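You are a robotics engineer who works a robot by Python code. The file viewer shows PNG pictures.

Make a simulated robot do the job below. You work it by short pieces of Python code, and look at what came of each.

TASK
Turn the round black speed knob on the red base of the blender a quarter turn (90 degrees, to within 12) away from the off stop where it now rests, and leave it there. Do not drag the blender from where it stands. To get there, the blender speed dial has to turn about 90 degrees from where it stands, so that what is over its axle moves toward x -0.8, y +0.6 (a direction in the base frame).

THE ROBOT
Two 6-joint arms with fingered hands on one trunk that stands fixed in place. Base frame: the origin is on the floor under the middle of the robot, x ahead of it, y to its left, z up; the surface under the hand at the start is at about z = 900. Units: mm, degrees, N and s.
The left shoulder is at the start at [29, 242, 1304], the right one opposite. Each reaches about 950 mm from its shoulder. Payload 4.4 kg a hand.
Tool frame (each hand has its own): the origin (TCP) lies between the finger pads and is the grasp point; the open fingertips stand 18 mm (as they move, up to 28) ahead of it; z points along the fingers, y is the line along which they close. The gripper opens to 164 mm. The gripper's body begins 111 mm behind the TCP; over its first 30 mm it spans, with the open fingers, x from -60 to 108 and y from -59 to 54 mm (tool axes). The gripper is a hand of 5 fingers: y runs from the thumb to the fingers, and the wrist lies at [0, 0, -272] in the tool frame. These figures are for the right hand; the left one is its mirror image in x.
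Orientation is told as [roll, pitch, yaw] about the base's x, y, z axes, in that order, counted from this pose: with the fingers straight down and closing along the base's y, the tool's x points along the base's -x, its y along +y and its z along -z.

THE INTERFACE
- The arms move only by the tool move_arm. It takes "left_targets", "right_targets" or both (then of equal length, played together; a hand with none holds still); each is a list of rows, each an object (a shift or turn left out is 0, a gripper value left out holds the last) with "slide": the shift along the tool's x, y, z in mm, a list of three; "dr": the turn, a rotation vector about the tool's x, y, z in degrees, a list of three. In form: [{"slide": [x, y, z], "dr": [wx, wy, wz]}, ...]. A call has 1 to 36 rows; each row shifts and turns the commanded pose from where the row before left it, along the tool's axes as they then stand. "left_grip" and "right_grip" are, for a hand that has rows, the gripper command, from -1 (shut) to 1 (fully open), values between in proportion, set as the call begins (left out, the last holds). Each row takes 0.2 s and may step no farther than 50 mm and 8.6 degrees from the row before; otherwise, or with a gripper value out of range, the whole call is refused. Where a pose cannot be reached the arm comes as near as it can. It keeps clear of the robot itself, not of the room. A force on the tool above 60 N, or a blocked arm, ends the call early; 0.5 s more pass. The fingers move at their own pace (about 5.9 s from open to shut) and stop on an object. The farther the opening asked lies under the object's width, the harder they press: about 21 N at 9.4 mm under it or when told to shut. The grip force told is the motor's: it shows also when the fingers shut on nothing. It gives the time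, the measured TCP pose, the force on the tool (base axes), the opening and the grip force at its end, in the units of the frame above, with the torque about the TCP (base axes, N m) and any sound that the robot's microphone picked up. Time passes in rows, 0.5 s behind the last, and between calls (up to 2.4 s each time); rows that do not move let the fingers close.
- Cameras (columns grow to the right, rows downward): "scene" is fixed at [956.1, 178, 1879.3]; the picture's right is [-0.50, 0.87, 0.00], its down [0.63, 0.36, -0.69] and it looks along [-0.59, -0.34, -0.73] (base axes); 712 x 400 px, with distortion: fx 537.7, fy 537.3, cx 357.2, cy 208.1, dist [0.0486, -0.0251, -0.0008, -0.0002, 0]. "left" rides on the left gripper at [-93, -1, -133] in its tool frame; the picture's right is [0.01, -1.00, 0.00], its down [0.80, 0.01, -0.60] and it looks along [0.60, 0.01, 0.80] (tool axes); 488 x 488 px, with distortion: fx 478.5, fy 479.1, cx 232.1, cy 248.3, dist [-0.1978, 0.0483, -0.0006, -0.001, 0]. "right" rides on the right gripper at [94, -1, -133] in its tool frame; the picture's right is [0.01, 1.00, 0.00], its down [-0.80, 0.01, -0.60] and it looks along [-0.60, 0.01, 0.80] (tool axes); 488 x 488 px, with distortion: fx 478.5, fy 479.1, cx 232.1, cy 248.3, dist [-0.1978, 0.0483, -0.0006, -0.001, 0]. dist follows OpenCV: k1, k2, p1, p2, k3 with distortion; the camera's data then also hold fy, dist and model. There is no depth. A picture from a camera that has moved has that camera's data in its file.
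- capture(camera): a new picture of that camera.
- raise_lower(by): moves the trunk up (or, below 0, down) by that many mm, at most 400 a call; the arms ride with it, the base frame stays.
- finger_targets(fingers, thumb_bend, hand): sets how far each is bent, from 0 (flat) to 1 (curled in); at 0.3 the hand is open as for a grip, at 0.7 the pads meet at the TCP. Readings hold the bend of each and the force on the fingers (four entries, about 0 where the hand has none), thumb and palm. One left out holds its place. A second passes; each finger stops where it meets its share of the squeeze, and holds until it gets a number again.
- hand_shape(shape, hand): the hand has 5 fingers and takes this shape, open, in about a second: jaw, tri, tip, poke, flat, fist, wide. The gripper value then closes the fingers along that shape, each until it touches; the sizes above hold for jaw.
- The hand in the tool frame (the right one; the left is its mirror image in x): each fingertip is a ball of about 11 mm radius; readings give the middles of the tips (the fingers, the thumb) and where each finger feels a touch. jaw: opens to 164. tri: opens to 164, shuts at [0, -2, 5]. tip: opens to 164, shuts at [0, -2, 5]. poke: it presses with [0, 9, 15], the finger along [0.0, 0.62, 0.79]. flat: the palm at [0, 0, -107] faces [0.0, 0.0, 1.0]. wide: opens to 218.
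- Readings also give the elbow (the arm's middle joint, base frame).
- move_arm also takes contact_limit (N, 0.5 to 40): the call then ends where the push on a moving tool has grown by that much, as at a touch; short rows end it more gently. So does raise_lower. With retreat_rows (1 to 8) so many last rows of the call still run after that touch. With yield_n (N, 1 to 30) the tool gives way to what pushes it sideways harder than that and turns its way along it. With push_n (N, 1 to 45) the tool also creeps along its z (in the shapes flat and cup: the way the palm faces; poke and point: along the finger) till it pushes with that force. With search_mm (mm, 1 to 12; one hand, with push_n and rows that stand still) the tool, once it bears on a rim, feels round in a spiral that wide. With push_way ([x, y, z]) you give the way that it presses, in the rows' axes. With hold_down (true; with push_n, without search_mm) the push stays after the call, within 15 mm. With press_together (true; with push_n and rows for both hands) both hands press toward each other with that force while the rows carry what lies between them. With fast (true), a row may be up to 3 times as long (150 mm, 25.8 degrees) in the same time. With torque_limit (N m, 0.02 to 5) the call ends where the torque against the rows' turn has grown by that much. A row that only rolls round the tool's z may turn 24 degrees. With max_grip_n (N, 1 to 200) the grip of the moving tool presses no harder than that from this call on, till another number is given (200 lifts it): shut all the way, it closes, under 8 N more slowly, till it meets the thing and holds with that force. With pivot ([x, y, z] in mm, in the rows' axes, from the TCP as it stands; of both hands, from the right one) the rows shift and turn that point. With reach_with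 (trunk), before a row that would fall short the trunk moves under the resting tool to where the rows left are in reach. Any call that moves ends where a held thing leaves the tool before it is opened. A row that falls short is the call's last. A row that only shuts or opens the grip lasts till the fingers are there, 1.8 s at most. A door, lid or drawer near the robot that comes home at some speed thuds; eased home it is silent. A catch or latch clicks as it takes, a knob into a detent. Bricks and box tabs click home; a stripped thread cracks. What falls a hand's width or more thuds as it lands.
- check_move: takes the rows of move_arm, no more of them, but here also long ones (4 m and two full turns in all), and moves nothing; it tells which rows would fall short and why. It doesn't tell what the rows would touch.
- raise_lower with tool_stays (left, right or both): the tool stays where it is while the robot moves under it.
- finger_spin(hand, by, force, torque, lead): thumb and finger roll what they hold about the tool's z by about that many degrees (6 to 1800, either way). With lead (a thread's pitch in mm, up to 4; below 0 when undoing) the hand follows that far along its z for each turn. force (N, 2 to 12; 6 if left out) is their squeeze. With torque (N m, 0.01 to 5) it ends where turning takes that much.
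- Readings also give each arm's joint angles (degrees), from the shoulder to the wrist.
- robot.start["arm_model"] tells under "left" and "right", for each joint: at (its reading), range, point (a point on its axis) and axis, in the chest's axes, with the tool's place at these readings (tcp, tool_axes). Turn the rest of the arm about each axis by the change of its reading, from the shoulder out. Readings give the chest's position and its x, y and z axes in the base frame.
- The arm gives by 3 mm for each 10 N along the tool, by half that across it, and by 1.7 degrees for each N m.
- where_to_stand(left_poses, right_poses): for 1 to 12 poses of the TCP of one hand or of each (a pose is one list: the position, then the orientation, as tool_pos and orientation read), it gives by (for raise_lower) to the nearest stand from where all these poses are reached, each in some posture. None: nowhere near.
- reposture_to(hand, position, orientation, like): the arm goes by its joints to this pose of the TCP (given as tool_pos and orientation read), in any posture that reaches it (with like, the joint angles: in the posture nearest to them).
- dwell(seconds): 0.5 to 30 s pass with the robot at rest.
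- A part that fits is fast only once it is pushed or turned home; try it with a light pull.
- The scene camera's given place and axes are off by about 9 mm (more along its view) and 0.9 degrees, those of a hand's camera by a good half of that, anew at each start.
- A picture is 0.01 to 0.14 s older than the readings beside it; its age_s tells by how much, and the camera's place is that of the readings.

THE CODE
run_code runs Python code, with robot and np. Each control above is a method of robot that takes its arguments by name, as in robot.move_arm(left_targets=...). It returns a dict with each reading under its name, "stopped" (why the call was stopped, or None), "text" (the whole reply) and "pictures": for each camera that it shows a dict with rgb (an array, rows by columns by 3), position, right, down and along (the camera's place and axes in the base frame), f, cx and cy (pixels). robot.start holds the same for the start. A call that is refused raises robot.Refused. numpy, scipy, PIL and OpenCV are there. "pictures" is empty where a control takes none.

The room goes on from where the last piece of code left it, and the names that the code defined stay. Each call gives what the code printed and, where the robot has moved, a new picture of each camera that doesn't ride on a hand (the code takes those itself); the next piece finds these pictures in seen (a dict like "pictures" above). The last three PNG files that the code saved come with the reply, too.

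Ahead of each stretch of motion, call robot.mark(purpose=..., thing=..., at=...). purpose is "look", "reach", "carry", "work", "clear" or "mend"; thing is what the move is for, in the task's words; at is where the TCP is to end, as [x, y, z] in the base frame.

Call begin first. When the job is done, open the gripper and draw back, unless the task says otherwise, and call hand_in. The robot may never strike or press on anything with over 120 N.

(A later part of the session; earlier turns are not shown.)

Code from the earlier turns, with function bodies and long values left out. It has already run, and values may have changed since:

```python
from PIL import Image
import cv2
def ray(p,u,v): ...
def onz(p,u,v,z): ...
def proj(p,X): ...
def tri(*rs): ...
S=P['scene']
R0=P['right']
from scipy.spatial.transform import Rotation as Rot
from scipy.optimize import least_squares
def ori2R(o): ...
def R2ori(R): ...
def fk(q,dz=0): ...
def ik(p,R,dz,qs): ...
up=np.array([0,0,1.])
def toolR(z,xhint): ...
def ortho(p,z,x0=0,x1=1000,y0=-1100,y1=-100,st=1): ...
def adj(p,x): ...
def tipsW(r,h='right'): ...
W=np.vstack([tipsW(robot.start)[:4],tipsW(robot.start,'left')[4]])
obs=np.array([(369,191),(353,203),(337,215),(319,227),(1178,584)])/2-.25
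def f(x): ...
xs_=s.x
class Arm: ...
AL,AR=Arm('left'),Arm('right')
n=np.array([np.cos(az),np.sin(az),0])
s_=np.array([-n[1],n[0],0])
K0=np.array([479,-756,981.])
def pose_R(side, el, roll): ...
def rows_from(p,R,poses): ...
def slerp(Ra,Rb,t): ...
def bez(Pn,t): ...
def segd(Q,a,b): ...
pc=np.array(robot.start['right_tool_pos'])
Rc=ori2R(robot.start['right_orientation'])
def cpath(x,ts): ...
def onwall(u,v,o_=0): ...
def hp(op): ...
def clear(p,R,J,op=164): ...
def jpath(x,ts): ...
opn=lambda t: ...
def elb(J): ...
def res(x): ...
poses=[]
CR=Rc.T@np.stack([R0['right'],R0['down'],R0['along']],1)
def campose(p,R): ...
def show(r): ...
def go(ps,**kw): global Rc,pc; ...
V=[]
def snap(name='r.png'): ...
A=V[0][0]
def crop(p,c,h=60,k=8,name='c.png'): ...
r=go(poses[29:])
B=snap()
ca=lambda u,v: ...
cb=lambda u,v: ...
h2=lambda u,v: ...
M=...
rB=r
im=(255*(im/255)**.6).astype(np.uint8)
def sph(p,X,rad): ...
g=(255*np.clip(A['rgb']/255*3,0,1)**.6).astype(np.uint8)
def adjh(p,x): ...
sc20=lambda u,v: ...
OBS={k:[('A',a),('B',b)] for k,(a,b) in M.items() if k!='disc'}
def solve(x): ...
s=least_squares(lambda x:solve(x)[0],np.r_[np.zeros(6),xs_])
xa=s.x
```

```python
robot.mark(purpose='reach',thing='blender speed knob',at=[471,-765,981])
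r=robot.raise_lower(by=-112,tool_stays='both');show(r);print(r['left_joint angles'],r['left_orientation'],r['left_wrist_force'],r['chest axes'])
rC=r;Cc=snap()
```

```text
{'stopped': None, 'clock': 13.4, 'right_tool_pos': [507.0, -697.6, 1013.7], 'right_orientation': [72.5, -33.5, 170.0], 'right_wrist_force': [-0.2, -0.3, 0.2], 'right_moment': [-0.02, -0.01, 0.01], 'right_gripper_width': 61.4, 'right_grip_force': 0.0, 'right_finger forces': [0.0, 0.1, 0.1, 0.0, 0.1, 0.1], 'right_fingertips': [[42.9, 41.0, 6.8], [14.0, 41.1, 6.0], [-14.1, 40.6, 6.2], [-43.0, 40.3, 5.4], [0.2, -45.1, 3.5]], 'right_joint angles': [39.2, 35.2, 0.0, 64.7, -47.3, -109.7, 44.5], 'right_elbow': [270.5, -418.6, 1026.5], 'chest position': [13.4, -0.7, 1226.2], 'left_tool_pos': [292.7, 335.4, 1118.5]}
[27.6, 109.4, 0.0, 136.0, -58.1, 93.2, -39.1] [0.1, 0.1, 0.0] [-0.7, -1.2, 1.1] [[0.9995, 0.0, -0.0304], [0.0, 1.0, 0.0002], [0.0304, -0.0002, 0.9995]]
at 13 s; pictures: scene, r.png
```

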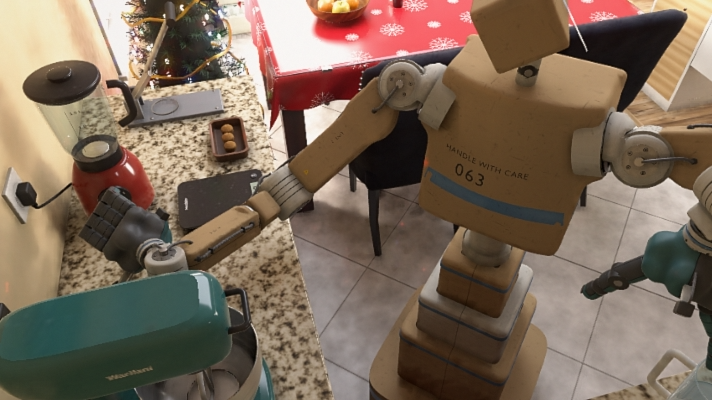

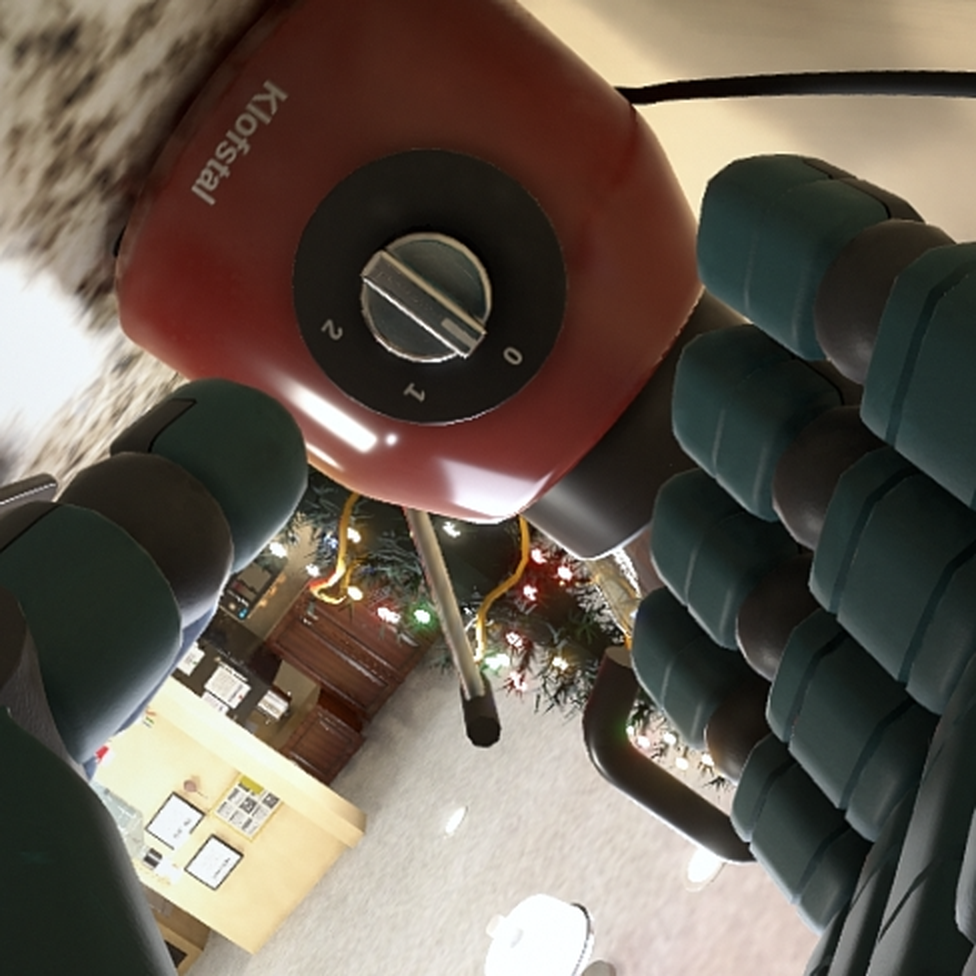

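```python
print(rC['text'])
az=np.radians(54.5);n=np.array([np.cos(az),np.sin(az),0]);s_=np.array([-n[1],n[0],0])
KC=np.array([468.25,-769.41,981.2]);DF=KC-14*n   # centre of the dial plate's face
G=DF+19*n
offm=np.array(rC['right_tool_pos'])-pc;print(offm)
C0=np.array(rC['chest position']);CA=np.array(rC['chest axes']).T
qn=np.array(rC['right_joint angles']);dm=np.array(rC['right_tool_pos'])-AR.fk(qn)[0];print('model',dm)
for side,el in [(0,0),(2,1),(3,1),(4,1),(5,1),(6,1),(7,1)]:
    ps=[(G+30*n-offm,pose_R(side+3,el+3,-24)),(G-offm,pose_R(side,el,-22)),(G-offm,pose_R(side,el,70))]
    q,e=AR.ik(G-dm,ps[2][1],0,[50,35,0,30,-55,-100,160])
    print(side,el,q.round(),round(e,1),robot.check_move(right_targets=rows_from(pc,Rc,ps))['text'])
```

```text
clock: 13.4
left_tool_pos: [292.7, 335.4, 1118.5]
left_orientation: [0.1, 0.1, 0.0]
left_wrist_force: [-0.7, -1.2, 1.1]
left_moment: [-0.02, -0.01, 0.01]
left_gripper_width: 163.8
left_grip_force: 0.0
left_shape: jaw
left_bend: [0.3, 0.3]
left_finger forces: [0.0, 0.0, 0.0, 0.0, 0.0, 0.1]
left_fingertips: [[-43.0, 93.6, 5.6], [-14.0, 93.6, 5.2], [13.9, 92.5, 6.4], [43.1, 92.8, 5.9], [0.2, -96.6, 3.1]]
left_joint angles: [27.6, 109.4, 0.0, 136.0, -58.1, 93.2, -39.1]
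left_elbow: [61.7, 570.5, 1359.4]
right_tool_pos: [507.0, -697.6, 1013.7]
right_orientation: [72.5, -33.5, 170.0]
right_wrist_force: [-0.2, -0.3, 0.2]
right_moment: [-0.02, -0.01, 0.01]
right_gripper_width: 61.4
right_grip_force: 0.0
right_shape: jaw
right_bend: [0.55, 0.55]
right_finger forces: [0.0, 0.1, 0.1, 0.0, 0.1, 0.1]
right_fingertips: [[42.9, 41.0, 6.8], [14.0, 41.1, 6.0], [-14.1, 40.6, 6.2], [-43.0, 40.3, 5.4], [0.2, -45.1, 3.5]]
right_joint angles: [39.2, 35.2, 0.0, 64.7, -47.3, -109.7, 44.5]
right_elbow: [270.5, -418.6, 1026.5]
right hand out of reach, approached as far as the arm can: row 1
trunk travel left (down, up): [-479.0, 263.0]
chest position: [13.4, -0.7, 1226.2]
chest axes: [[0.9995, 0.0, -0.0304], [0.0, 1.0, 0.0002], [0.0304, -0.0002, 0.9995]]
[-5.19  2.29  2.7 ]
model [ 1.53 -1.94 -4.39]
0 0 [  52.   36.    0.   19.  -58. -101.  172.] 15.4 right hand would fall short: row 1, 2, 3 (row 1: the arm is stretched; short by 5.0 mm and 2.0 degrees; the last pose is in reach with the trunk moved by -50.0 mm; with reach_with the robot looks for a place from which the rows are in reach)
right fingertips at the last pose, as now bent (base frame): [[449.0, -756.0, 1036.0], [442.0, -750.0, 1008.0], [434.0, -744.0, 982.0], [426.0, -739.0, 955.0], [505.0, -792.0, 966.0]]
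2 1 [  52.   36.    0.   20.  -57. -100.  172.] 7.6 right hand would fall short: row 2, 3 (row 2: the arm is stretched; short by 22.0 mm and 4.0 degrees; the last pose is in reach with the trunk moved by -50.0 mm; with reach_with the robot looks for a place from which the rows are in reach)
right fingertips at the last pose, as now bent (base frame): [[449.0, -757.0, 1036.0], [441.0, -751.0, 1008.0], [433.0, -746.0, 982.0], [425.0, -740.0, 955.0], [506.0, -790.0, 966.0]]
3 1 [ 52.  36.   0.  20. -58. -99. 172.] 4.5 right hand would fall short: row 2, 3 (row 2: the arm is stretched; short by 12.0 mm and 2.0 degrees; the last pose is in reach with the trunk moved by -50.0 mm; with reach_with the robot looks for a place from which the rows are in reach)
right fingertips at the last pose, as now bent (base frame): [[449.0, -758.0, 1036.0], [441.0, -752.0, 1008.0], [433.0, -746.0, 982.0], [425.0, -741.0, 955.0], [507.0, -790.0, 966.0]]
4 1 [ 52.  36.   0.  20. -58. -99. 172.] 1.4 right hand would fall short: row 3 (row 3: the arm is stretched; short by 3.0 mm and 70.0 degrees; the last pose is in reach with the trunk moved by -150.0 mm; with reach_with the robot looks for a place from which the rows are in reach)
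right fingertips at the last pose, as now bent (base frame): [[448.0, -758.0, 1036.0], [440.0, -752.0, 1008.0], [433.0, -747.0, 982.0], [424.0, -742.0, 955.0], [507.0, -789.0, 966.0]]
5 1 [ 49.  36.   0.  24. -58. -99. 170.] 0.0 every row is in reach
right fingertips at the last pose, as now bent (base frame): [[448.0, -758.0, 1036.0], [440.0, -753.0, 1008.0], [432.0, -748.0, 982.0], [424.0, -742.0, 955.0], [508.0, -788.0, 966.0]]
6 1 [  47.   36.    0.   29.  -58. -100.  168.] 0.0 every row is in reach
right fingertips at the last pose, as now bent (base frame): [[448.0, -759.0, 1036.0], [440.0, -754.0, 1008.0], [432.0, -749.0, 982.0], [424.0, -743.0, 955.0], [508.0, -788.0, 966.0]]
7 1 [  45.   36.    0.   33.  -57. -100.  167.] 0.0 every row is in reach
right fingertips at the last pose, as now bent (base frame): [[448.0, -759.0, 1036.0], [440.0, -754.0, 1008.0], [432.0, -749.0, 982.0], [423.0, -744.0, 955.0], [509.0, -787.0, 966.0]]
at 13 s; pictures: scene
```

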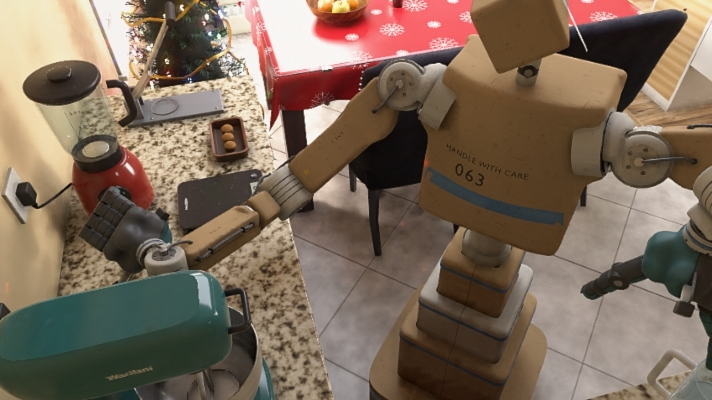

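```python
pc=np.array(rC['right_tool_pos'])
def line(p2,R2,N):
    t=np.arange(1,N+1)/N;t=.4*t+.6*(3*t*t-2*t**3)
    return [(pc+(p2-pc)*u,slerp(Rc,R2,u)) for u in t]
ps=line(G+32*n,pose_R(8,4,-30),6)
print(robot.check_move(right_targets=rows_from(pc,Rc,ps))['text'])
robot.mark(purpose='reach',thing='blender speed knob',at=G.tolist())
r=go(ps,right_grip=-0.4);rD=r
D=snap();crop(D,proj(adjh(D,xa[:6]),KC)[0],80,6)
```

```text
every row is in reach
right fingertips at the last pose, as now bent (base frame): [[539.0, -771.0, 995.0], [516.0, -761.0, 1010.0], [494.0, -750.0, 1023.0], [471.0, -740.0, 1038.0], [471.0, -729.0, 942.0]]
{'stopped': None, 'clock': 15.3, 'right_tool_pos': [491.2, -738.8, 980.6], 'right_orientation': [85.3, -29.8, 154.9], 'right_wrist_force': [0.0, 0.4, 0.4], 'right_moment': [-0.02, 0.02, 0.02], 'right_gripper_width': 48.6, 'right_grip_force': 0.1, 'right_finger forces': [0.1, 0.0, 0.0, 0.0, 0.1, 0.1], 'right_fingertips': [[42.4, 34.5, 6.3], [14.2, 35.1, 5.7], [-13.7, 35.2, 5.7], [-43.1, 34.9, 5.9], [-0.2, -39.2, 3.2]], 'right_joint angles': [46.1, 34.0, 0.0, 36.1, -56.1, -102.3, 64.9], 'right_elbow': [302.5, -400.8, 1055.7], 'chest position': [13.5, -0.9, 1226.2], 'left_tool_pos': [292.7, 335.1, 1118.5]}
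err [ 1.46  0.49 -0.6 ] [0.07 0.11 0.11]
origin 162 123 6
at 15 s; pictures: scene, r.png, c.png
```

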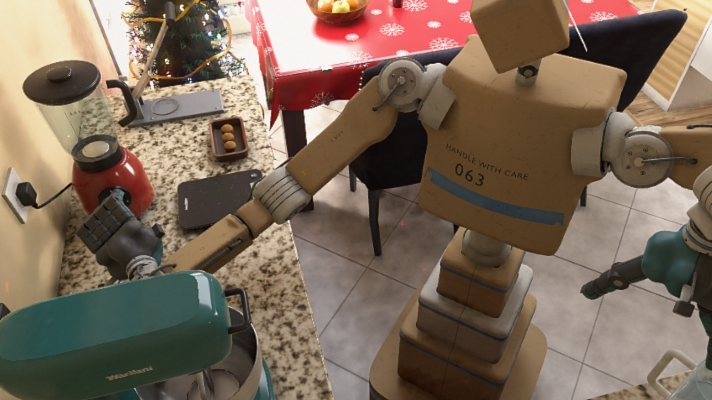

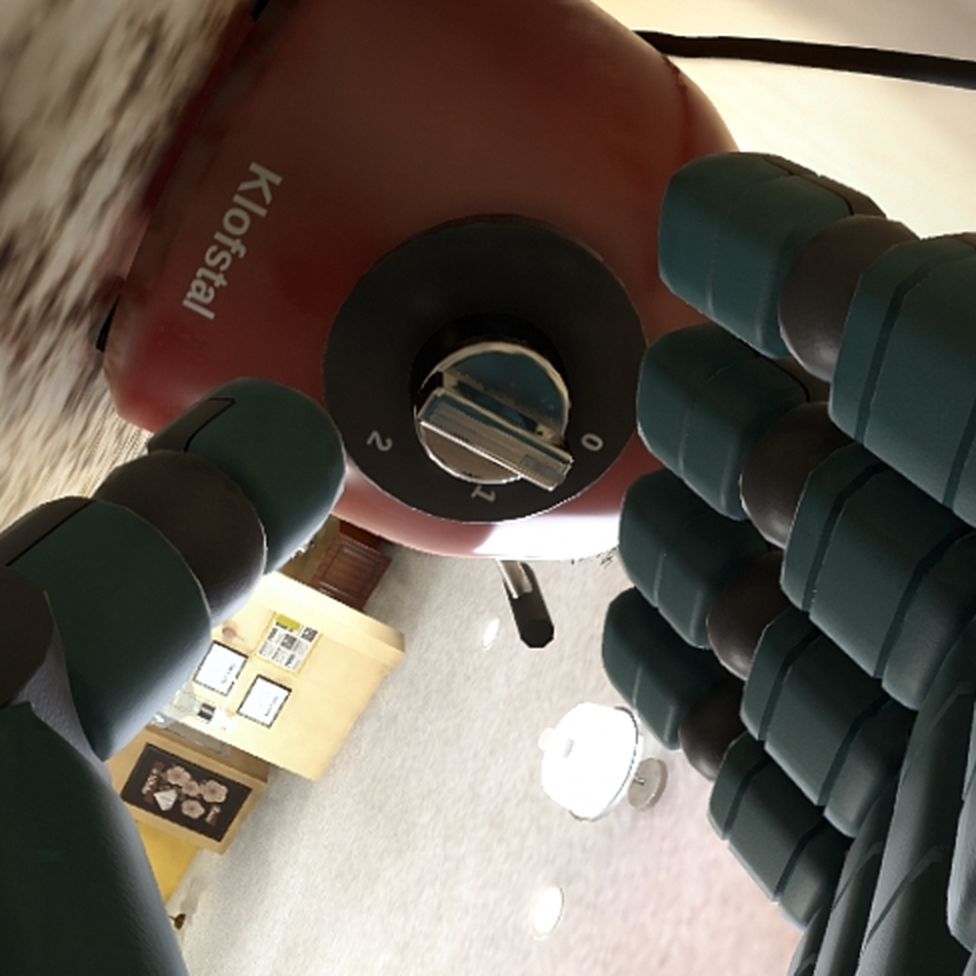

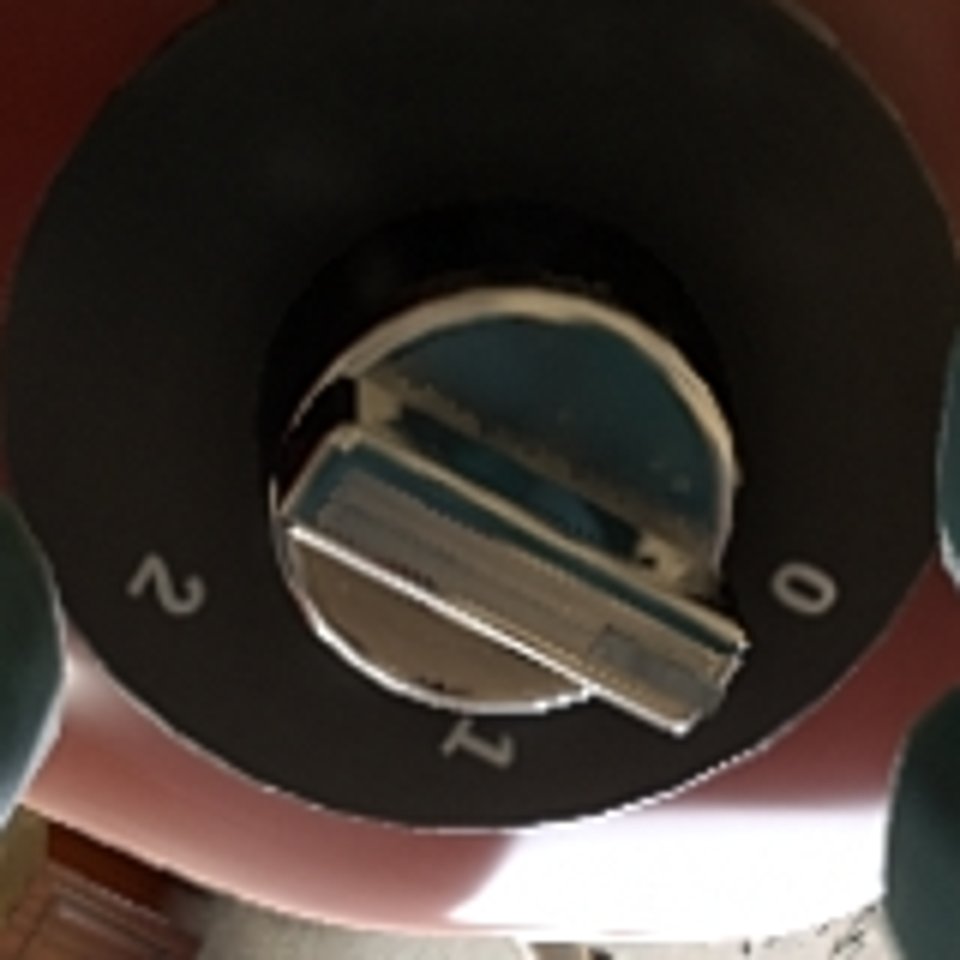

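```python
cd=lambda u,v:(162+u/6-.5,123+v/6-.5)
for k,uv in {'0':cd(805,588),'1':cd(478,748),'2':cd(167,587),'b1':cd(342,428),'b2':cd(280,524),'t1':cd(750,642),'t2':cd(682,736),'cap':cd(505,500),'K':h2(264,180),'l':h2(199,311)}.items(): OBS[k].append(('D',uv))
def solve(x):
    C={'A':adjh(A,x[:6]),'B':adjh(B,x[:6]),'D':adjh(D,x[:6]),'R':adjh(R0,x[:6]),'S':adj(S,x[6:])};o=[];X={}
    for k,ob in OBS.items():
        X[k]=tri(*[ray(C[c],*uv) for c,uv in ob])[0]
        for c,uv in ob: o.append((proj(C[c],X[k])[0]-uv)/(.5 if c=='S' else 1.))
    o+=[(proj(C['S'],W)-obs).ravel()/1.5,x[:3]/.35,x[3:6]/3,x[6:9]/.6,x[9:]/6]
    T=tipsW(rD)
    o.append([(sph(C['D'],T[i],11)[:,0].min()-(u/2-.5))/3 for i,u in enumerate([659,637,619,602])])
    return np.concatenate(o),X
s=least_squares(lambda x:solve(x)[0],xa);xa=s.x;print(xa,s.cost,np.sqrt(np.diag(np.linalg.inv(s.jac.T@s.jac))),s.fun[-4:])
XX=solve(xa)[1]
for k,X in XX.items(): print(k,X,np.array([n,s_,up])@(X-KC))
r=robot.raise_lower(by=-55,tool_stays='both');show(r);print(r['text'][-330:],r['left_joint angles'],r['left_wrist_force']);rE=r
```

```text
[-0.14  0.48  0.31 -6.8  -3.47  5.2  -0.81  0.24 -0.04 -3.64 -4.48  3.59] 16.69884883175211 [0.18 0.12 0.18 0.73 0.93 0.92 0.19 0.26 0.18 4.68 4.56 4.21] [-0.81  0.14  0.16 -0.09]
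0 [ 460.98 -780.28 1009.99] [-13.07  -0.39  28.79]
1 [ 442.5  -765.95  995.74] [-12.14  22.97  14.54]
2 [ 443.5  -765.05  968.92] [-10.82  22.68 -12.28]
b1 [ 479.94 -759.46  969.08] [ 14.89  -3.74 -12.12]
b2 [ 473.92 -754.93  968.85] [ 15.08   3.79 -12.35]
t1 [ 477.96 -761.45  999.41] [12.12 -3.29 18.21]
t2 [ 471.56 -757.41  999.27] [11.69  4.28 18.07]
cap [ 469.19 -768.14  983.41] [ 1.58 -0.03  2.21]
K [ 474.69 -786.87  922.21] [-10.48 -15.39 -58.99]
l [ 449.28 -769.44  922.35] [-11.04  15.43 -58.85]
logo [ 348.39 -683.3   916.03] [  0.5  147.58 -65.17]
jar [ 413.61 -850.81 1072.63] [-98.    -2.79  91.43]
{'stopped': None, 'clock': 16.9, 'right_tool_pos': [491.6, -738.5, 983.0], 'right_orientation': [85.3, -29.5, 154.7], 'right_wrist_force': [0.4, 0.4, 0.5], 'right_moment': [-0.05, 0.0, -0.02], 'right_gripper_width': 49.0, 'right_grip_force': 0.0, 'right_finger forces': [0.1, 0.0, 0.0, 0.1, 0.1, 0.0], 'right_fingertips': [[42.4, 34.5, 6.3], [14.2, 35.1, 5.7], [-13.7, 35.2, 5.7], [-43.1, 34.9, 5.9], [-0.2, -39.2, 3.2]], 'right_joint angles': [44.3, 37.3, 0.0, 49.4, -55.9, -107.0, 55.2], 'right_elbow': [292.2, -420.0, 995.7], 'chest position': [17.5, -0.2, 1171.8], 'left_tool_pos': [291.1, 335.9, 1119.3]}
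], [-13.7, 35.2, 5.7], [-43.1, 34.9, 5.9], [-0.2, -39.2, 3.2]]
right_joint angles: [44.3, 37.3, 0.0, 49.4, -55.9, -107.0, 55.2]
right_elbow: [292.2, -420.0, 995.7]
trunk travel left (down, up): [-424.0, 318.0]
chest position: [17.5, -0.2, 1171.8]
chest axes: [[0.9988, 0.0, -0.0499], [0.0, 1.0, 0.0004], [0.0499, -0.0004, 0.9988]] [43.8, 99.4, 0.0, 131.7, -53.5, 109.8, -31.6] [0.2, -0.6, -0.1]
at 17 s; pictures: scene
```

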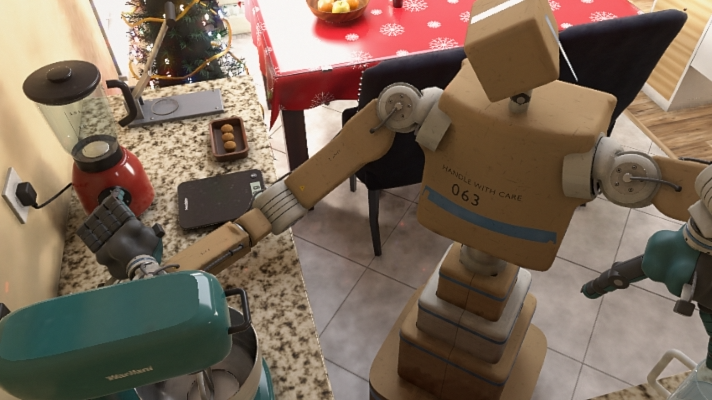

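```python
az=np.radians(55.5);n=np.array([np.cos(az),np.sin(az),0]);s_=np.array([-n[1],n[0],0])
ax=n*np.cos(np.radians(4))+up*np.sin(np.radians(4))
KC=XX['cap'];DF=KC-13.1*ax
pc=np.array(rE['right_tool_pos']);Rc=ori2R(rE['right_orientation'])
Rg=pose_R(0.5,4,-26);G=DF+17.3*ax-1.0*Rg[:,1]
ps=[(pc+(G+5*ax-pc)*u,slerp(Rc,Rg,u)) for u in (.15,.35,.55,.75,.9,1)]+[(G+d*ax,Rg) for d in (3,1.8,.9,.2,-.5,-1.2)]
print(robot.check_move(right_targets=rows_from(pc,Rc,ps+[(G,pose_R(.5,4,72))]))['text'])
ok='every row' in robot.check_move(right_targets=rows_from(pc,Rc,ps+[(G,pose_R(.5,4,72))]))['text']
if ok:
    robot.mark(purpose='reach',thing='blender speed knob',at=G.tolist())
    r=go(ps,contact_limit=2);rF=r
    Fp=snap()
    print('knob in tool',ori2R(r['right_orientation']).T@(DF-np.array(r['right_tool_pos'])))
```

```text
every row is in reach
right fingertips at the last pose, as now bent (base frame): [[450.0, -761.0, 1033.0], [443.0, -755.0, 1006.0], [437.0, -748.0, 979.0], [430.0, -742.0, 952.0], [501.0, -787.0, 970.0]]
{'stopped': None, 'clock': 20.4, 'right_tool_pos': [472.0, -765.7, 982.7], 'right_orientation': [85.6, -25.9, 148.3], 'right_wrist_force': [0.4, -0.3, -0.3], 'right_moment': [0.03, -0.02, 0.02], 'right_gripper_width': 49.0, 'right_grip_force': 0.1, 'right_finger forces': [0.0, 0.1, 0.0, 0.0, 0.0, 0.0], 'right_fingertips': [[42.4, 34.5, 6.3], [14.2, 35.1, 5.7], [-13.7, 35.2, 5.7], [-43.1, 34.9, 5.9], [-0.2, -39.2, 3.2]], 'right_joint angles': [49.0, 39.7, 0.0, 37.5, -54.5, -106.4, 63.9], 'right_elbow': [309.9, -425.9, 1022.7], 'chest position': [17.7, -0.4, 1171.7], 'left_tool_pos': [291.3, 336.4, 1119.4]}
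err [ 1.44 -0.33 -0.03] [-0.2   0.32  0.01]
knob in tool [-1.48  0.33 16.62]
at 20 s; pictures: scene, r.png
```

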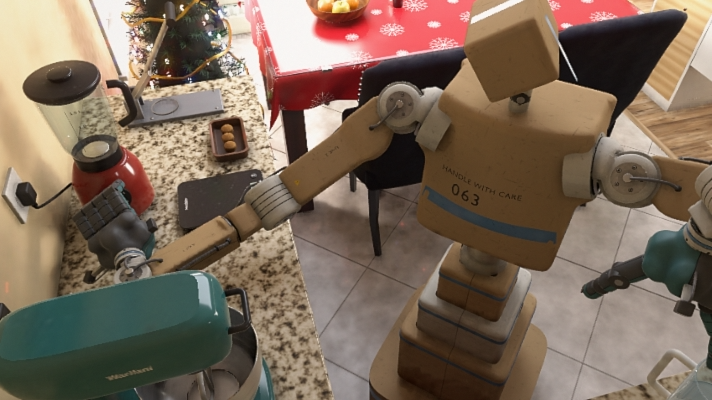

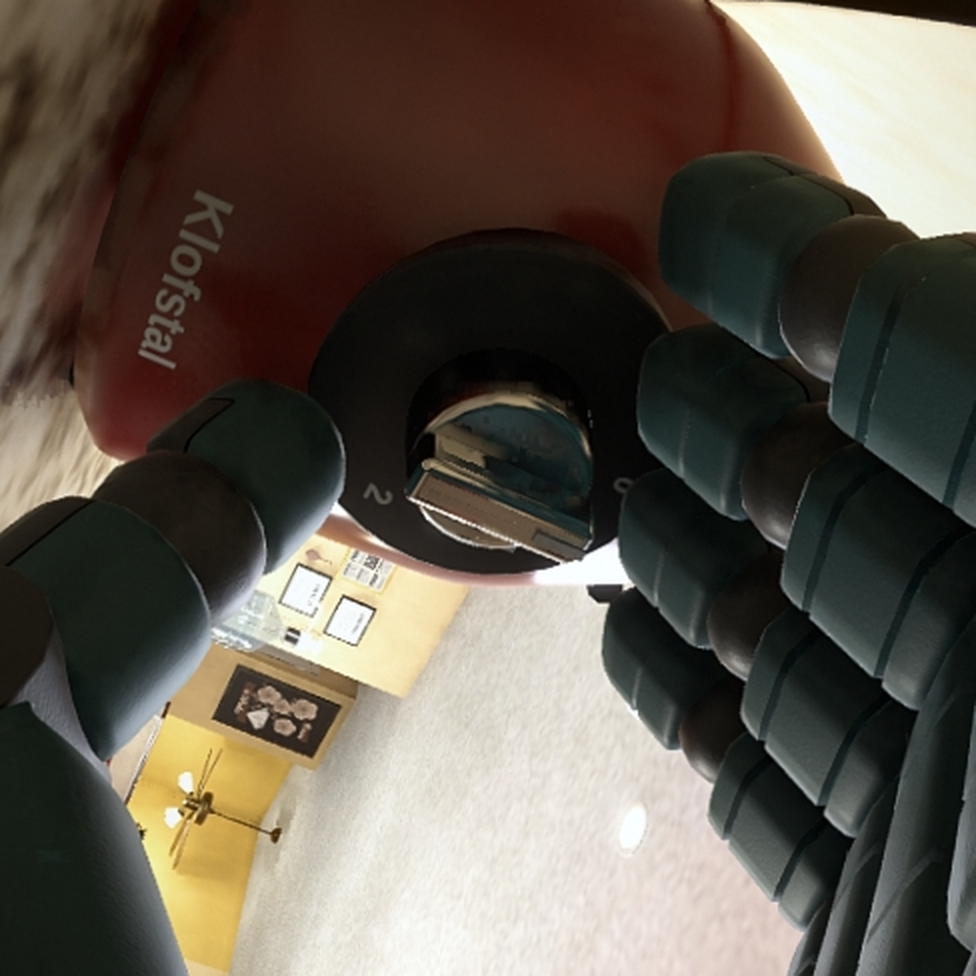

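```python
for k,uv in {'2':h2(378,494),'b1':h2(426,459),'b2':h2(404,496),'t1':h2(593,536),'K':h2(211,211),'l':h2(157,358),'cap':h2(505,470)}.items(): OBS[k].append(('F',uv))
def solve(x):
    C={'A':adjh(A,x[:6]),'B':adjh(B,x[:6]),'D':adjh(D,x[:6]),'F':adjh(Fp,x[:6]),'R':adjh(R0,x[:6]),'S':adj(S,x[6:])};o=[];X={}
    for k,ob in OBS.items():
        X[k]=tri(*[ray(C[c],*uv) for c,uv in ob])[0]
        for c,uv in ob: o.append((proj(C[c],X[k])[0]-uv)/(.5 if c=='S' else 1.))
    o+=[(proj(C['S'],W)-obs).ravel()/1.5,x[:3]/.35,x[3:6]/3,x[6:9]/.6,x[9:]/6]
    T=tipsW(rD)
    o.append([(sph(C['D'],T[i],11)[:,0].min()-(u/2-.5))/3 for i,u in enumerate([659,637,619,602])])
    return np.concatenate(o),X
s=least_squares(lambda x:solve(x)[0],xa);xa=s.x;print(xa,s.cost)
XX=solve(xa)[1];Rm=ori2R(rF['right_orientation']);pm=np.array(rF['right_tool_pos'])
for k,X in XX.items(): print(k,X,Rm.T@(X-pm))
c=adjh(Fp,xa[:6])
im=cv2.resize(Fp['rgb'],None,fx=2,fy=2,interpolation=cv2.INTER_CUBIC);im=(255*(im/255)**.5).astype(np.uint8)
for X,rr in zip(tipsW(rF),[11]*4+[14]): cv2.polylines(im,[(sph(c,X,rr)*2+1).astype(np.int32)],True,(0,255,0),1)
u_=np.cross(ax,s_);th=np.linspace(0,2*np.pi,60)
for d,rr in [(0,15.7),(-13.1,17.5),(-13.1,35.5)]: cv2.polylines(im,[(proj(c,XX['cap']+d*ax+rr*(np.outer(np.cos(th),u_)+np.outer(np.sin(th),s_)))*2+1).astype(np.int32)],True,(255,255,0),1)
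Image.fromarray(im).save('r.png')
```

```text
[ 0.19 -0.13 -0.35 -5.42 -2.7   2.16 -0.77  0.37  0.01 -2.33 -4.08  2.47] 76.03326399072282
0 [ 460.83 -780.64 1008.5 ] [-12.76  23.84  16.8 ]
1 [ 442.08 -766.06  994.34] [-27.81   0.66  16.02]
2 [ 442.43 -765.57  966.85] [-15.77 -24.02  17.32]
b1 [ 479.32 -759.82  967.01] [  9.68 -13.38  -7.84]
b2 [ 473.19 -755.2   966.86] [  2.87 -16.9   -8.29]
t1 [ 477.95 -761.27  997.75] [-4.12 14.16 -8.01]
t2 [ 470.82 -758.12  997.84] [-11.1   10.96  -6.69]
cap [ 468.67 -768.71  981.66] [-0.67 -1.14  4.41]
K [ 473.89 -786.95  919.02] [ 39.31 -50.24  21.  ]
l [ 447.45 -769.94  919.1 ] [ 10.99 -63.9   21.47]
logo [ 346.27 -685.29  912.71] [-103.66 -127.94    7.49]
jar [ 413.84 -850.89 1071.87] [-43.19  85.83  96.74]
at 20 s; pictures: r.png
```

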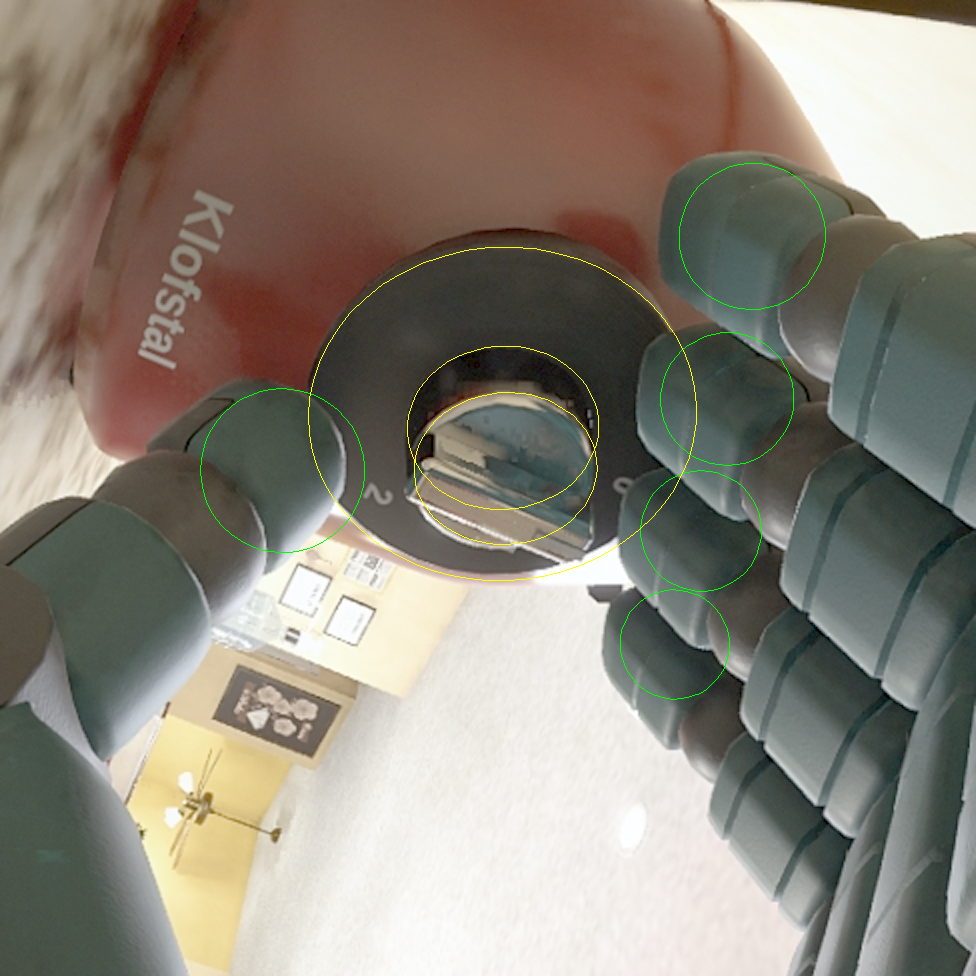

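```python
for nm,p_,r_ in [('R',R0,robot.start),('B',B,rB),('C',Cc,rC),('D',D,rD),('F',Fp,rF)]:
    print(nm,ori2R(r_['right_orientation']).T@(p_['position']-np.array(r_['right_tool_pos'])))
CP=np.array([94,-1,-133.])
def toolof(p):
    R=np.stack([p['right'],p['down'],p['along']],1)@CR.T;return p['position']-R@CP,R
TT=np.array(rF['right_fingertips'])
def solve(x):
    C={k:adj(adjh(p_,x[:6]),x[12+6*i:18+6*i]) for i,(k,p_) in enumerate([('A',A),('B',B),('D',D),('F',Fp),('R',R0)])};C['S']=adj(S,x[6:12]);o=[];X={}
    for k,ob in OBS.items():
        X[k]=tri(*[ray(C[c],*uv) for c,uv in ob])[0]
        for c,uv in ob: o.append((proj(C[c],X[k])[0]-uv)/(.5 if c=='S' else 1.))
    o+=[(proj(C['S'],W)-obs).ravel()/1.5,x[:3]/.35,x[3:6]/3,x[6:9]/.6,x[9:12]/6,x[12:]/np.tile([.12]*3+[.6]*3,5)]
    pt,Rt=toolof(Fp);T=TT@Rt.T+pt;c=adjh(Fp,x[:6])
    o.append([(sph(c,T[i],11)[:,0].min()-(u/2-.5))/3 for i,u in enumerate([659,637,619,602])]+[(sph(c,T[4],14)[:,0].max()-172)/2,(sph(c,T[4],14)[:,1].min()-189)/3,(sph(c,T[1],11)[:,1].min()-162.5)/3])
    return np.concatenate(o),X,C
s=least_squares(lambda x:solve(x)[0],np.r_[xa[:12],np.zeros(30)],max_nfev=15);xb=s.x;print(xb,s.cost,s.fun[-7:])
_,XX,CC=solve(xb);pt,Rt=toolof(adj(Fp,xb[30:36]));print(pt,pm)
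for k,X in XX.items(): print(k,X,Rt.T@(X-pt))
```

```text
R [  95.33   -1.07 -131.14]
B [  94.18   -2.95 -132.56]
C [  93.88   -1.83 -132.67]
D [  93.98    0.59 -133.59]
F [  92.45   -3.24 -133.08]
[ 0.15 -0.06 -0.33 -4.24 -0.9   1.33 -0.82  0.35 -0.04 -2.89 -4.28  2.62
  0.08 -0.06  0.05  0.23  0.05 -0.39 -0.03  0.01 -0.01 -0.08  0.    0.11
  0.06 -0.08 -0.01 -0.18 -0.08 -0.74 -0.01  0.07  0.01  0.24 -0.12  0.65
  0.05 -0.04  0.06  0.04  0.2   0.19] 16.13018766792897 [-0.86  0.16  0.2  -0.04  0.07  0.82  0.21]
[ 470.56 -764.76  982.1 ] [ 472.  -765.7  982.7]
0 [ 460.47 -779.95 1010.34] [-12.96  26.43  16.22]
1 [ 441.72 -765.34  996.13] [-27.96   3.17  15.38]
2 [ 442.33 -764.59  968.9 ] [-15.91 -21.25  16.31]
b1 [ 479.24 -758.87  969.04] [  9.61 -10.55  -8.78]
b2 [ 473.14 -754.19  968.89] [  2.81 -14.09  -9.3 ]
t1 [ 478.03 -760.16  999.85] [-4.22 17.03 -9.17]
t2 [ 471.59 -756.15  999.86] [-11.05  13.72  -8.97]
cap [ 468.69 -767.68  983.73] [-0.77  1.7   3.34]
K [ 473.56 -786.38  920.82] [ 39.34 -47.54  20.59]
l [ 447.31 -769.05  920.99] [ 11.   -61.2   20.62]
logo [ 347.07 -683.3   915.99] [-103.9  -124.23    4.82]
jar [ 414.15 -848.73 1074.72] [-44.33  89.    94.46]
at 20 s; pictures: none, as the robot has not moved
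```

```python
robot.mark(purpose='reach',thing='blender speed knob',at=G.tolist())
p2=pc+Rc@np.array([-.6,0.2,.6])
r=go([(p2,Rc)]*5,right_grip=-0.78,max_grip_n=18);rG=r
Gp=snap();print([l for l in r['text'].split('\n') if not l.startswith('left')])
```

```text
{'stopped': None, 'clock': 22.1, 'right_tool_pos': [470.0, -765.5, 982.1], 'right_orientation': [85.8, -26.0, 148.1], 'right_wrist_force': [-1.1, 0.7, 0.1], 'right_moment': [-0.05, 0.03, -0.01], 'right_gripper_width': 25.3, 'right_grip_force': 12.9, 'right_finger forces': [0.0, 1.1, 8.3, 0.1, 9.2, 0.0], 'right_fingertips': [[42.9, 22.6, 5.9], [14.4, 23.6, 6.3], [-13.9, 23.8, 5.4], [-42.9, 23.1, 5.6], [-0.2, -25.8, 4.0]], 'right_joint angles': [48.9, 39.8, 0.0, 37.6, -54.5, -106.4, 63.8], 'right_elbow': [304.3, -426.0, 1023.4], 'chest position': [17.5, -0.2, 1171.7], 'left_tool_pos': [290.9, 336.8, 1117.7]}
right_touch: [-, [8.4, 15.0, 7.0], [-8.8, 15.4, 7.0], -, [2.0, -13.8, 3.2]]
err [ 0.17  0.14 -1.03] [-0.31  0.13 -0.08]
['clock: 22.1', 'right_tool_pos: [470.0, -765.5, 982.1]', 'right_orientation: [85.8, -26.0, 148.1]', 'right_wrist_force: [-1.1, 0.7, 0.1]', 'right_mean force: [-1.27, 0.45, 0.51]', 'right_moment: [-0.05, 0.03, -0.01]', 'right_gripper_width: 25.3', 'right_grip_force: 12.9', 'right_shape: jaw', 'right_bend: [0.64, 0.64]', 'right_finger forces: [0.0, 1.1, 8.3, 0.1, 9.2, 0.0]', 'right_fingertips: [[42.9, 22.6, 5.9], [14.4, 23.6, 6.3], [-13.9, 23.8, 5.4], [-42.9, 23.1, 5.6], [-0.2, -25.8, 4.0]]', 'right_touch: [-, [8.4, 15.0, 7.0], [-8.8, 15.4, 7.0], -, [2.0, -13.8, 3.2]]', 'right_joint angles: [48.9, 39.8, 0.0, 37.6, -54.5, -106.4, 63.8]', 'right_elbow: [304.3, -426.0, 1023.4]', "right joints allow a turn about the tool's z of: [100.0, -230.0]", 'trunk travel left (down, up): [-424.0, 318.0]', 'chest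 position: [17.5, -0.2, 1171.7]', 'chest axes: [[0.9988, 0.0, -0.0499], [0.0, 1.0, 0.0004], [0.0499, -0.0004, 0.9988]]']
at 22 s; pictures: scene, r.png
```

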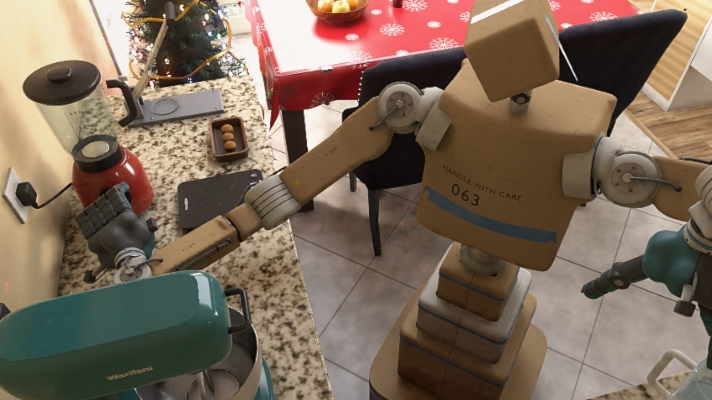

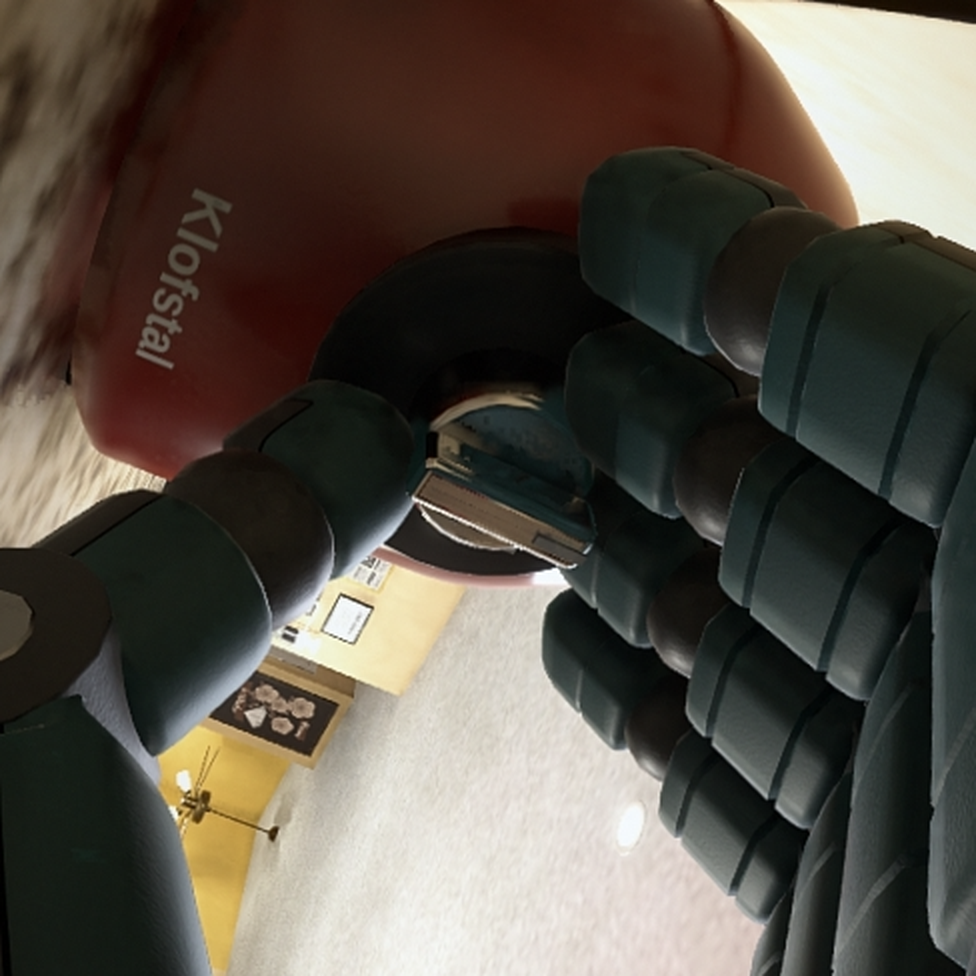

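```python
robot.mark(purpose='work',thing='blender speed knob',at=pc.tolist())
pv=pc+Rc@np.array([-.6,1.9,0])
def turn(angs):
    out=[]
    for a in angs:
        Rr=Rot.from_rotvec(Rc[:,2]*a,degrees=True).as_matrix();out.append((pv+Rr@(pc-pv),Rr@Rc))
    return out
r=go(turn(np.cumsum([3,6]+[8]*9+[6,3])),right_grip=-0.85,torque_limit=0.8);rH=r
Hp=snap();print([l for l in r['text'].split('\n') if not l.startswith('left')])
```

```text
{'stopped': None, 'clock': 25.2, 'right_tool_pos': [471.2, -766.6, 984.5], 'right_orientation': [81.4, 63.7, 138.3], 'right_wrist_force': [-1.5, 0.1, 2.0], 'right_moment': [-0.07, 0.06, -0.05], 'right_gripper_width': 24.9, 'right_grip_force': 16.2, 'right_finger forces': [0.0, 5.7, 9.4, 0.0, 12.4, 0.0], 'right_fingertips': [[42.9, 22.6, 5.9], [14.4, 23.6, 6.3], [-13.9, 23.8, 5.4], [-42.9, 23.1, 5.6], [0.3, -24.8, 3.4]], 'right_joint angles': [50.2, 39.7, 0.0, 35.4, -54.8, -105.9, 154.5], 'right_elbow': [313.7, -427.1, 1029.3], 'chest position': [17.4, -0.3, 1171.7], 'left_tool_pos': [290.8, 336.7, 1117.7]}
right_touch: [-, [9.5, 15.1, 7.5], [-8.1, 15.9, 6.8], -, [2.4, -13.8, 2.9]]
heard: click
err [-0.45  0.41 -0.3 ] [-0.07  0.19 -0.04]
['clock: 25.2', 'right_tool_pos: [471.2, -766.6, 984.5]', 'right_orientation: [81.4, 63.7, 138.3]', 'right_wrist_force: [-1.5, 0.1, 2.0]', 'right_moment: [-0.07, 0.06, -0.05]', 'right_gripper_width: 24.9', 'right_grip_force: 16.2', 'right_shape: jaw', 'right_bend: [0.64, 0.64]', 'right_finger forces: [0.0, 5.7, 9.4, 0.0, 12.4, 0.0]', 'right_fingertips: [[42.9, 22.6, 5.9], [14.4, 23.6, 6.3], [-13.9, 23.8, 5.4], [-42.9, 23.1, 5.6], [0.3, -24.8, 3.4]]', 'right_touch: [-, [9.5, 15.1, 7.5], [-8.1, 15.9, 6.8], -, [2.4, -13.8, 2.9]]', 'right_joint angles: [50.2, 39.7, 0.0, 35.4, -54.8, -105.9, 154.5]', 'right_elbow: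 [313.7, -427.1, 1029.3]', "right joints allow a turn about the tool's z of: [10.0, -320.0]", 'trunk travel left (down, up): [-424.0, 318.0]', 'chest position: [17.4, -0.3, 1171.7]', 'chest axes: [[0.9988, 0.0, -0.0498], [0.0, 1.0, 0.0005], [0.0498, -0.0005, 0.9988]]', 'heard: click']
at 25 s; pictures: scene, r.png
```

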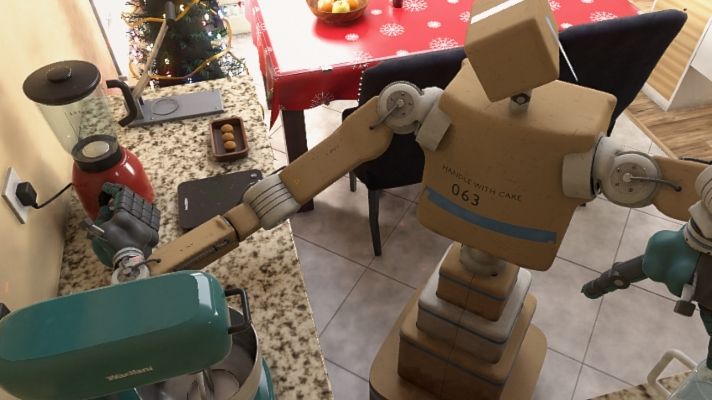

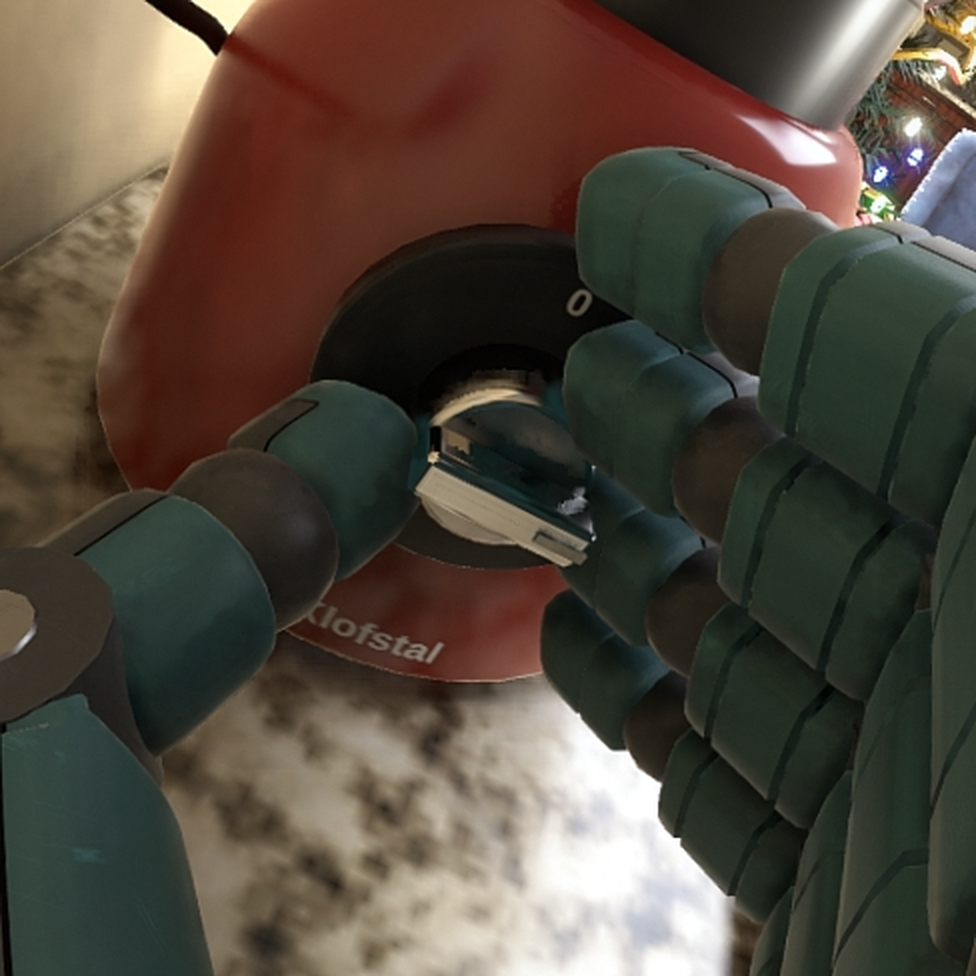

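```python
BF=(XX['b1']+XX['b2']+XX['t1']+XX['t2'])/4
def onbar(p,uv):
    o,d=ray(adjh(p,xb[:6]),*uv);return o+d*((BF-o)@ax)/(d@ax)
def barang(p,b,t):
    v=onbar(p,h2(*t))-onbar(p,h2(*b));return np.degrees(np.arctan2(v@s_,v@u_))
print('before',barang(Fp,(426,459),(593,536)),barang(Fp,(404,496),(570,562)),barang(D,(417,420),(551,491)))
print('gripped',barang(Gp,(430,459),(597,541)),barang(Gp,(411,495),(572,568)))
print('now',barang(Hp,(432,453),(595,538)),barang(Hp,(415,491),(567,567)))
crop(Hp,(252,245),60,8)
```

```text
before 2.227013145061386 -0.45071817895874616 0.6763121754882536
gripped 3.706442306911815 2.6049364673725144
now 94.98575159600459 94.82562321214668
origin 192 185 8
at 25 s; pictures: c.png
```

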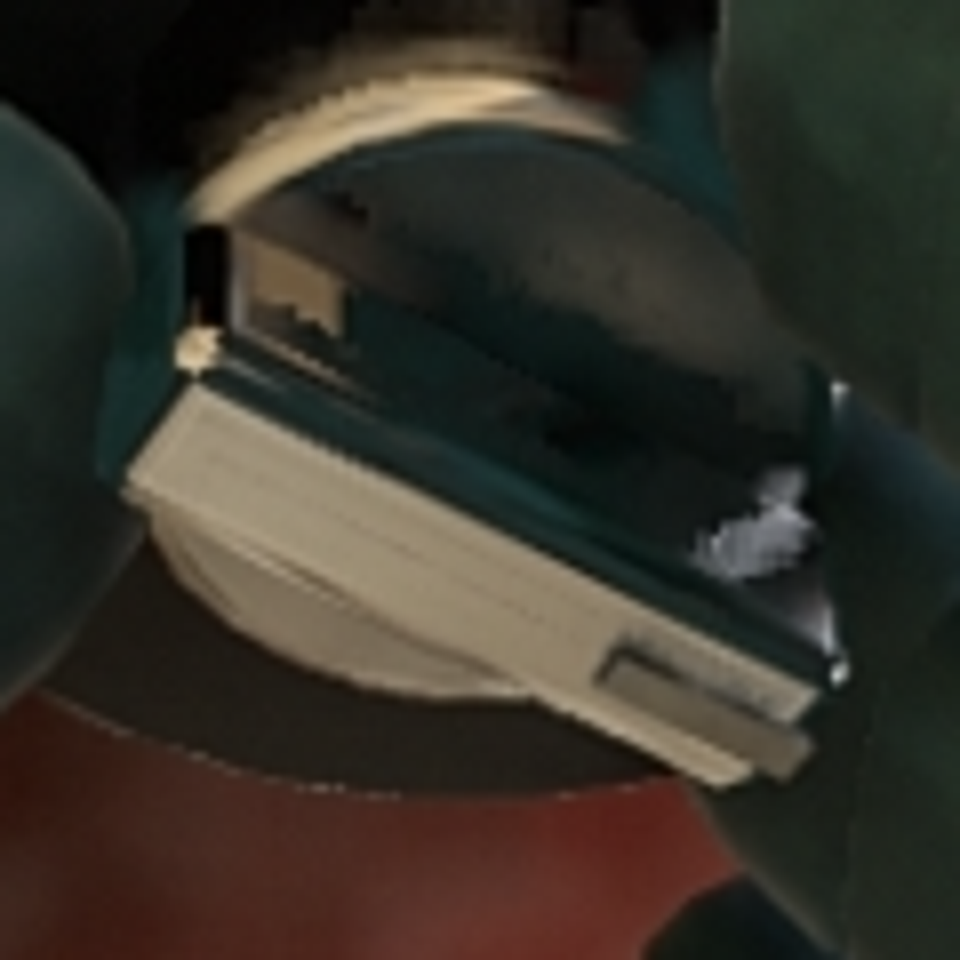

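```python
pout=pc+85*n+25*s_+50*up
robot.mark(purpose='clear',thing='blender speed knob',at=pout.tolist())
r=go([(pc,Rc)]*3,right_grip=-0.35)
Ip=snap();crop(Ip,(252,245),60,8)
```

```text
{'stopped': None, 'clock': 26.9, 'right_tool_pos': [472.1, -766.0, 984.2], 'right_orientation': [81.3, 63.5, 138.3], 'right_wrist_force': [0.8, 0.3, 0.1], 'right_moment': [0.01, -0.03, 0.01], 'right_gripper_width': 52.0, 'right_grip_force': 0.0, 'right_finger forces': [0.0, 0.0, 0.0, 0.0, 0.1, 0.0], 'right_fingertips': [[42.6, 37.6, 6.8], [14.1, 38.2, 7.3], [-13.4, 38.3, 6.3], [-43.0, 38.4, 7.0], [0.7, -40.8, 2.7]], 'right_joint angles': [49.8, 39.8, 0.0, 36.0, -54.6, -106.0, 154.1], 'right_elbow': [309.0, -427.3, 1023.3], 'chest position': [17.7, -0.4, 1171.7], 'left_tool_pos': [291.0, 336.5, 1117.8]}
err [ 0.45  1.01 -0.6 ] [ 0.03  0.16 -0.24]
origin 192 185 8
at 27 s; pictures: scene, r.png, c.png
```

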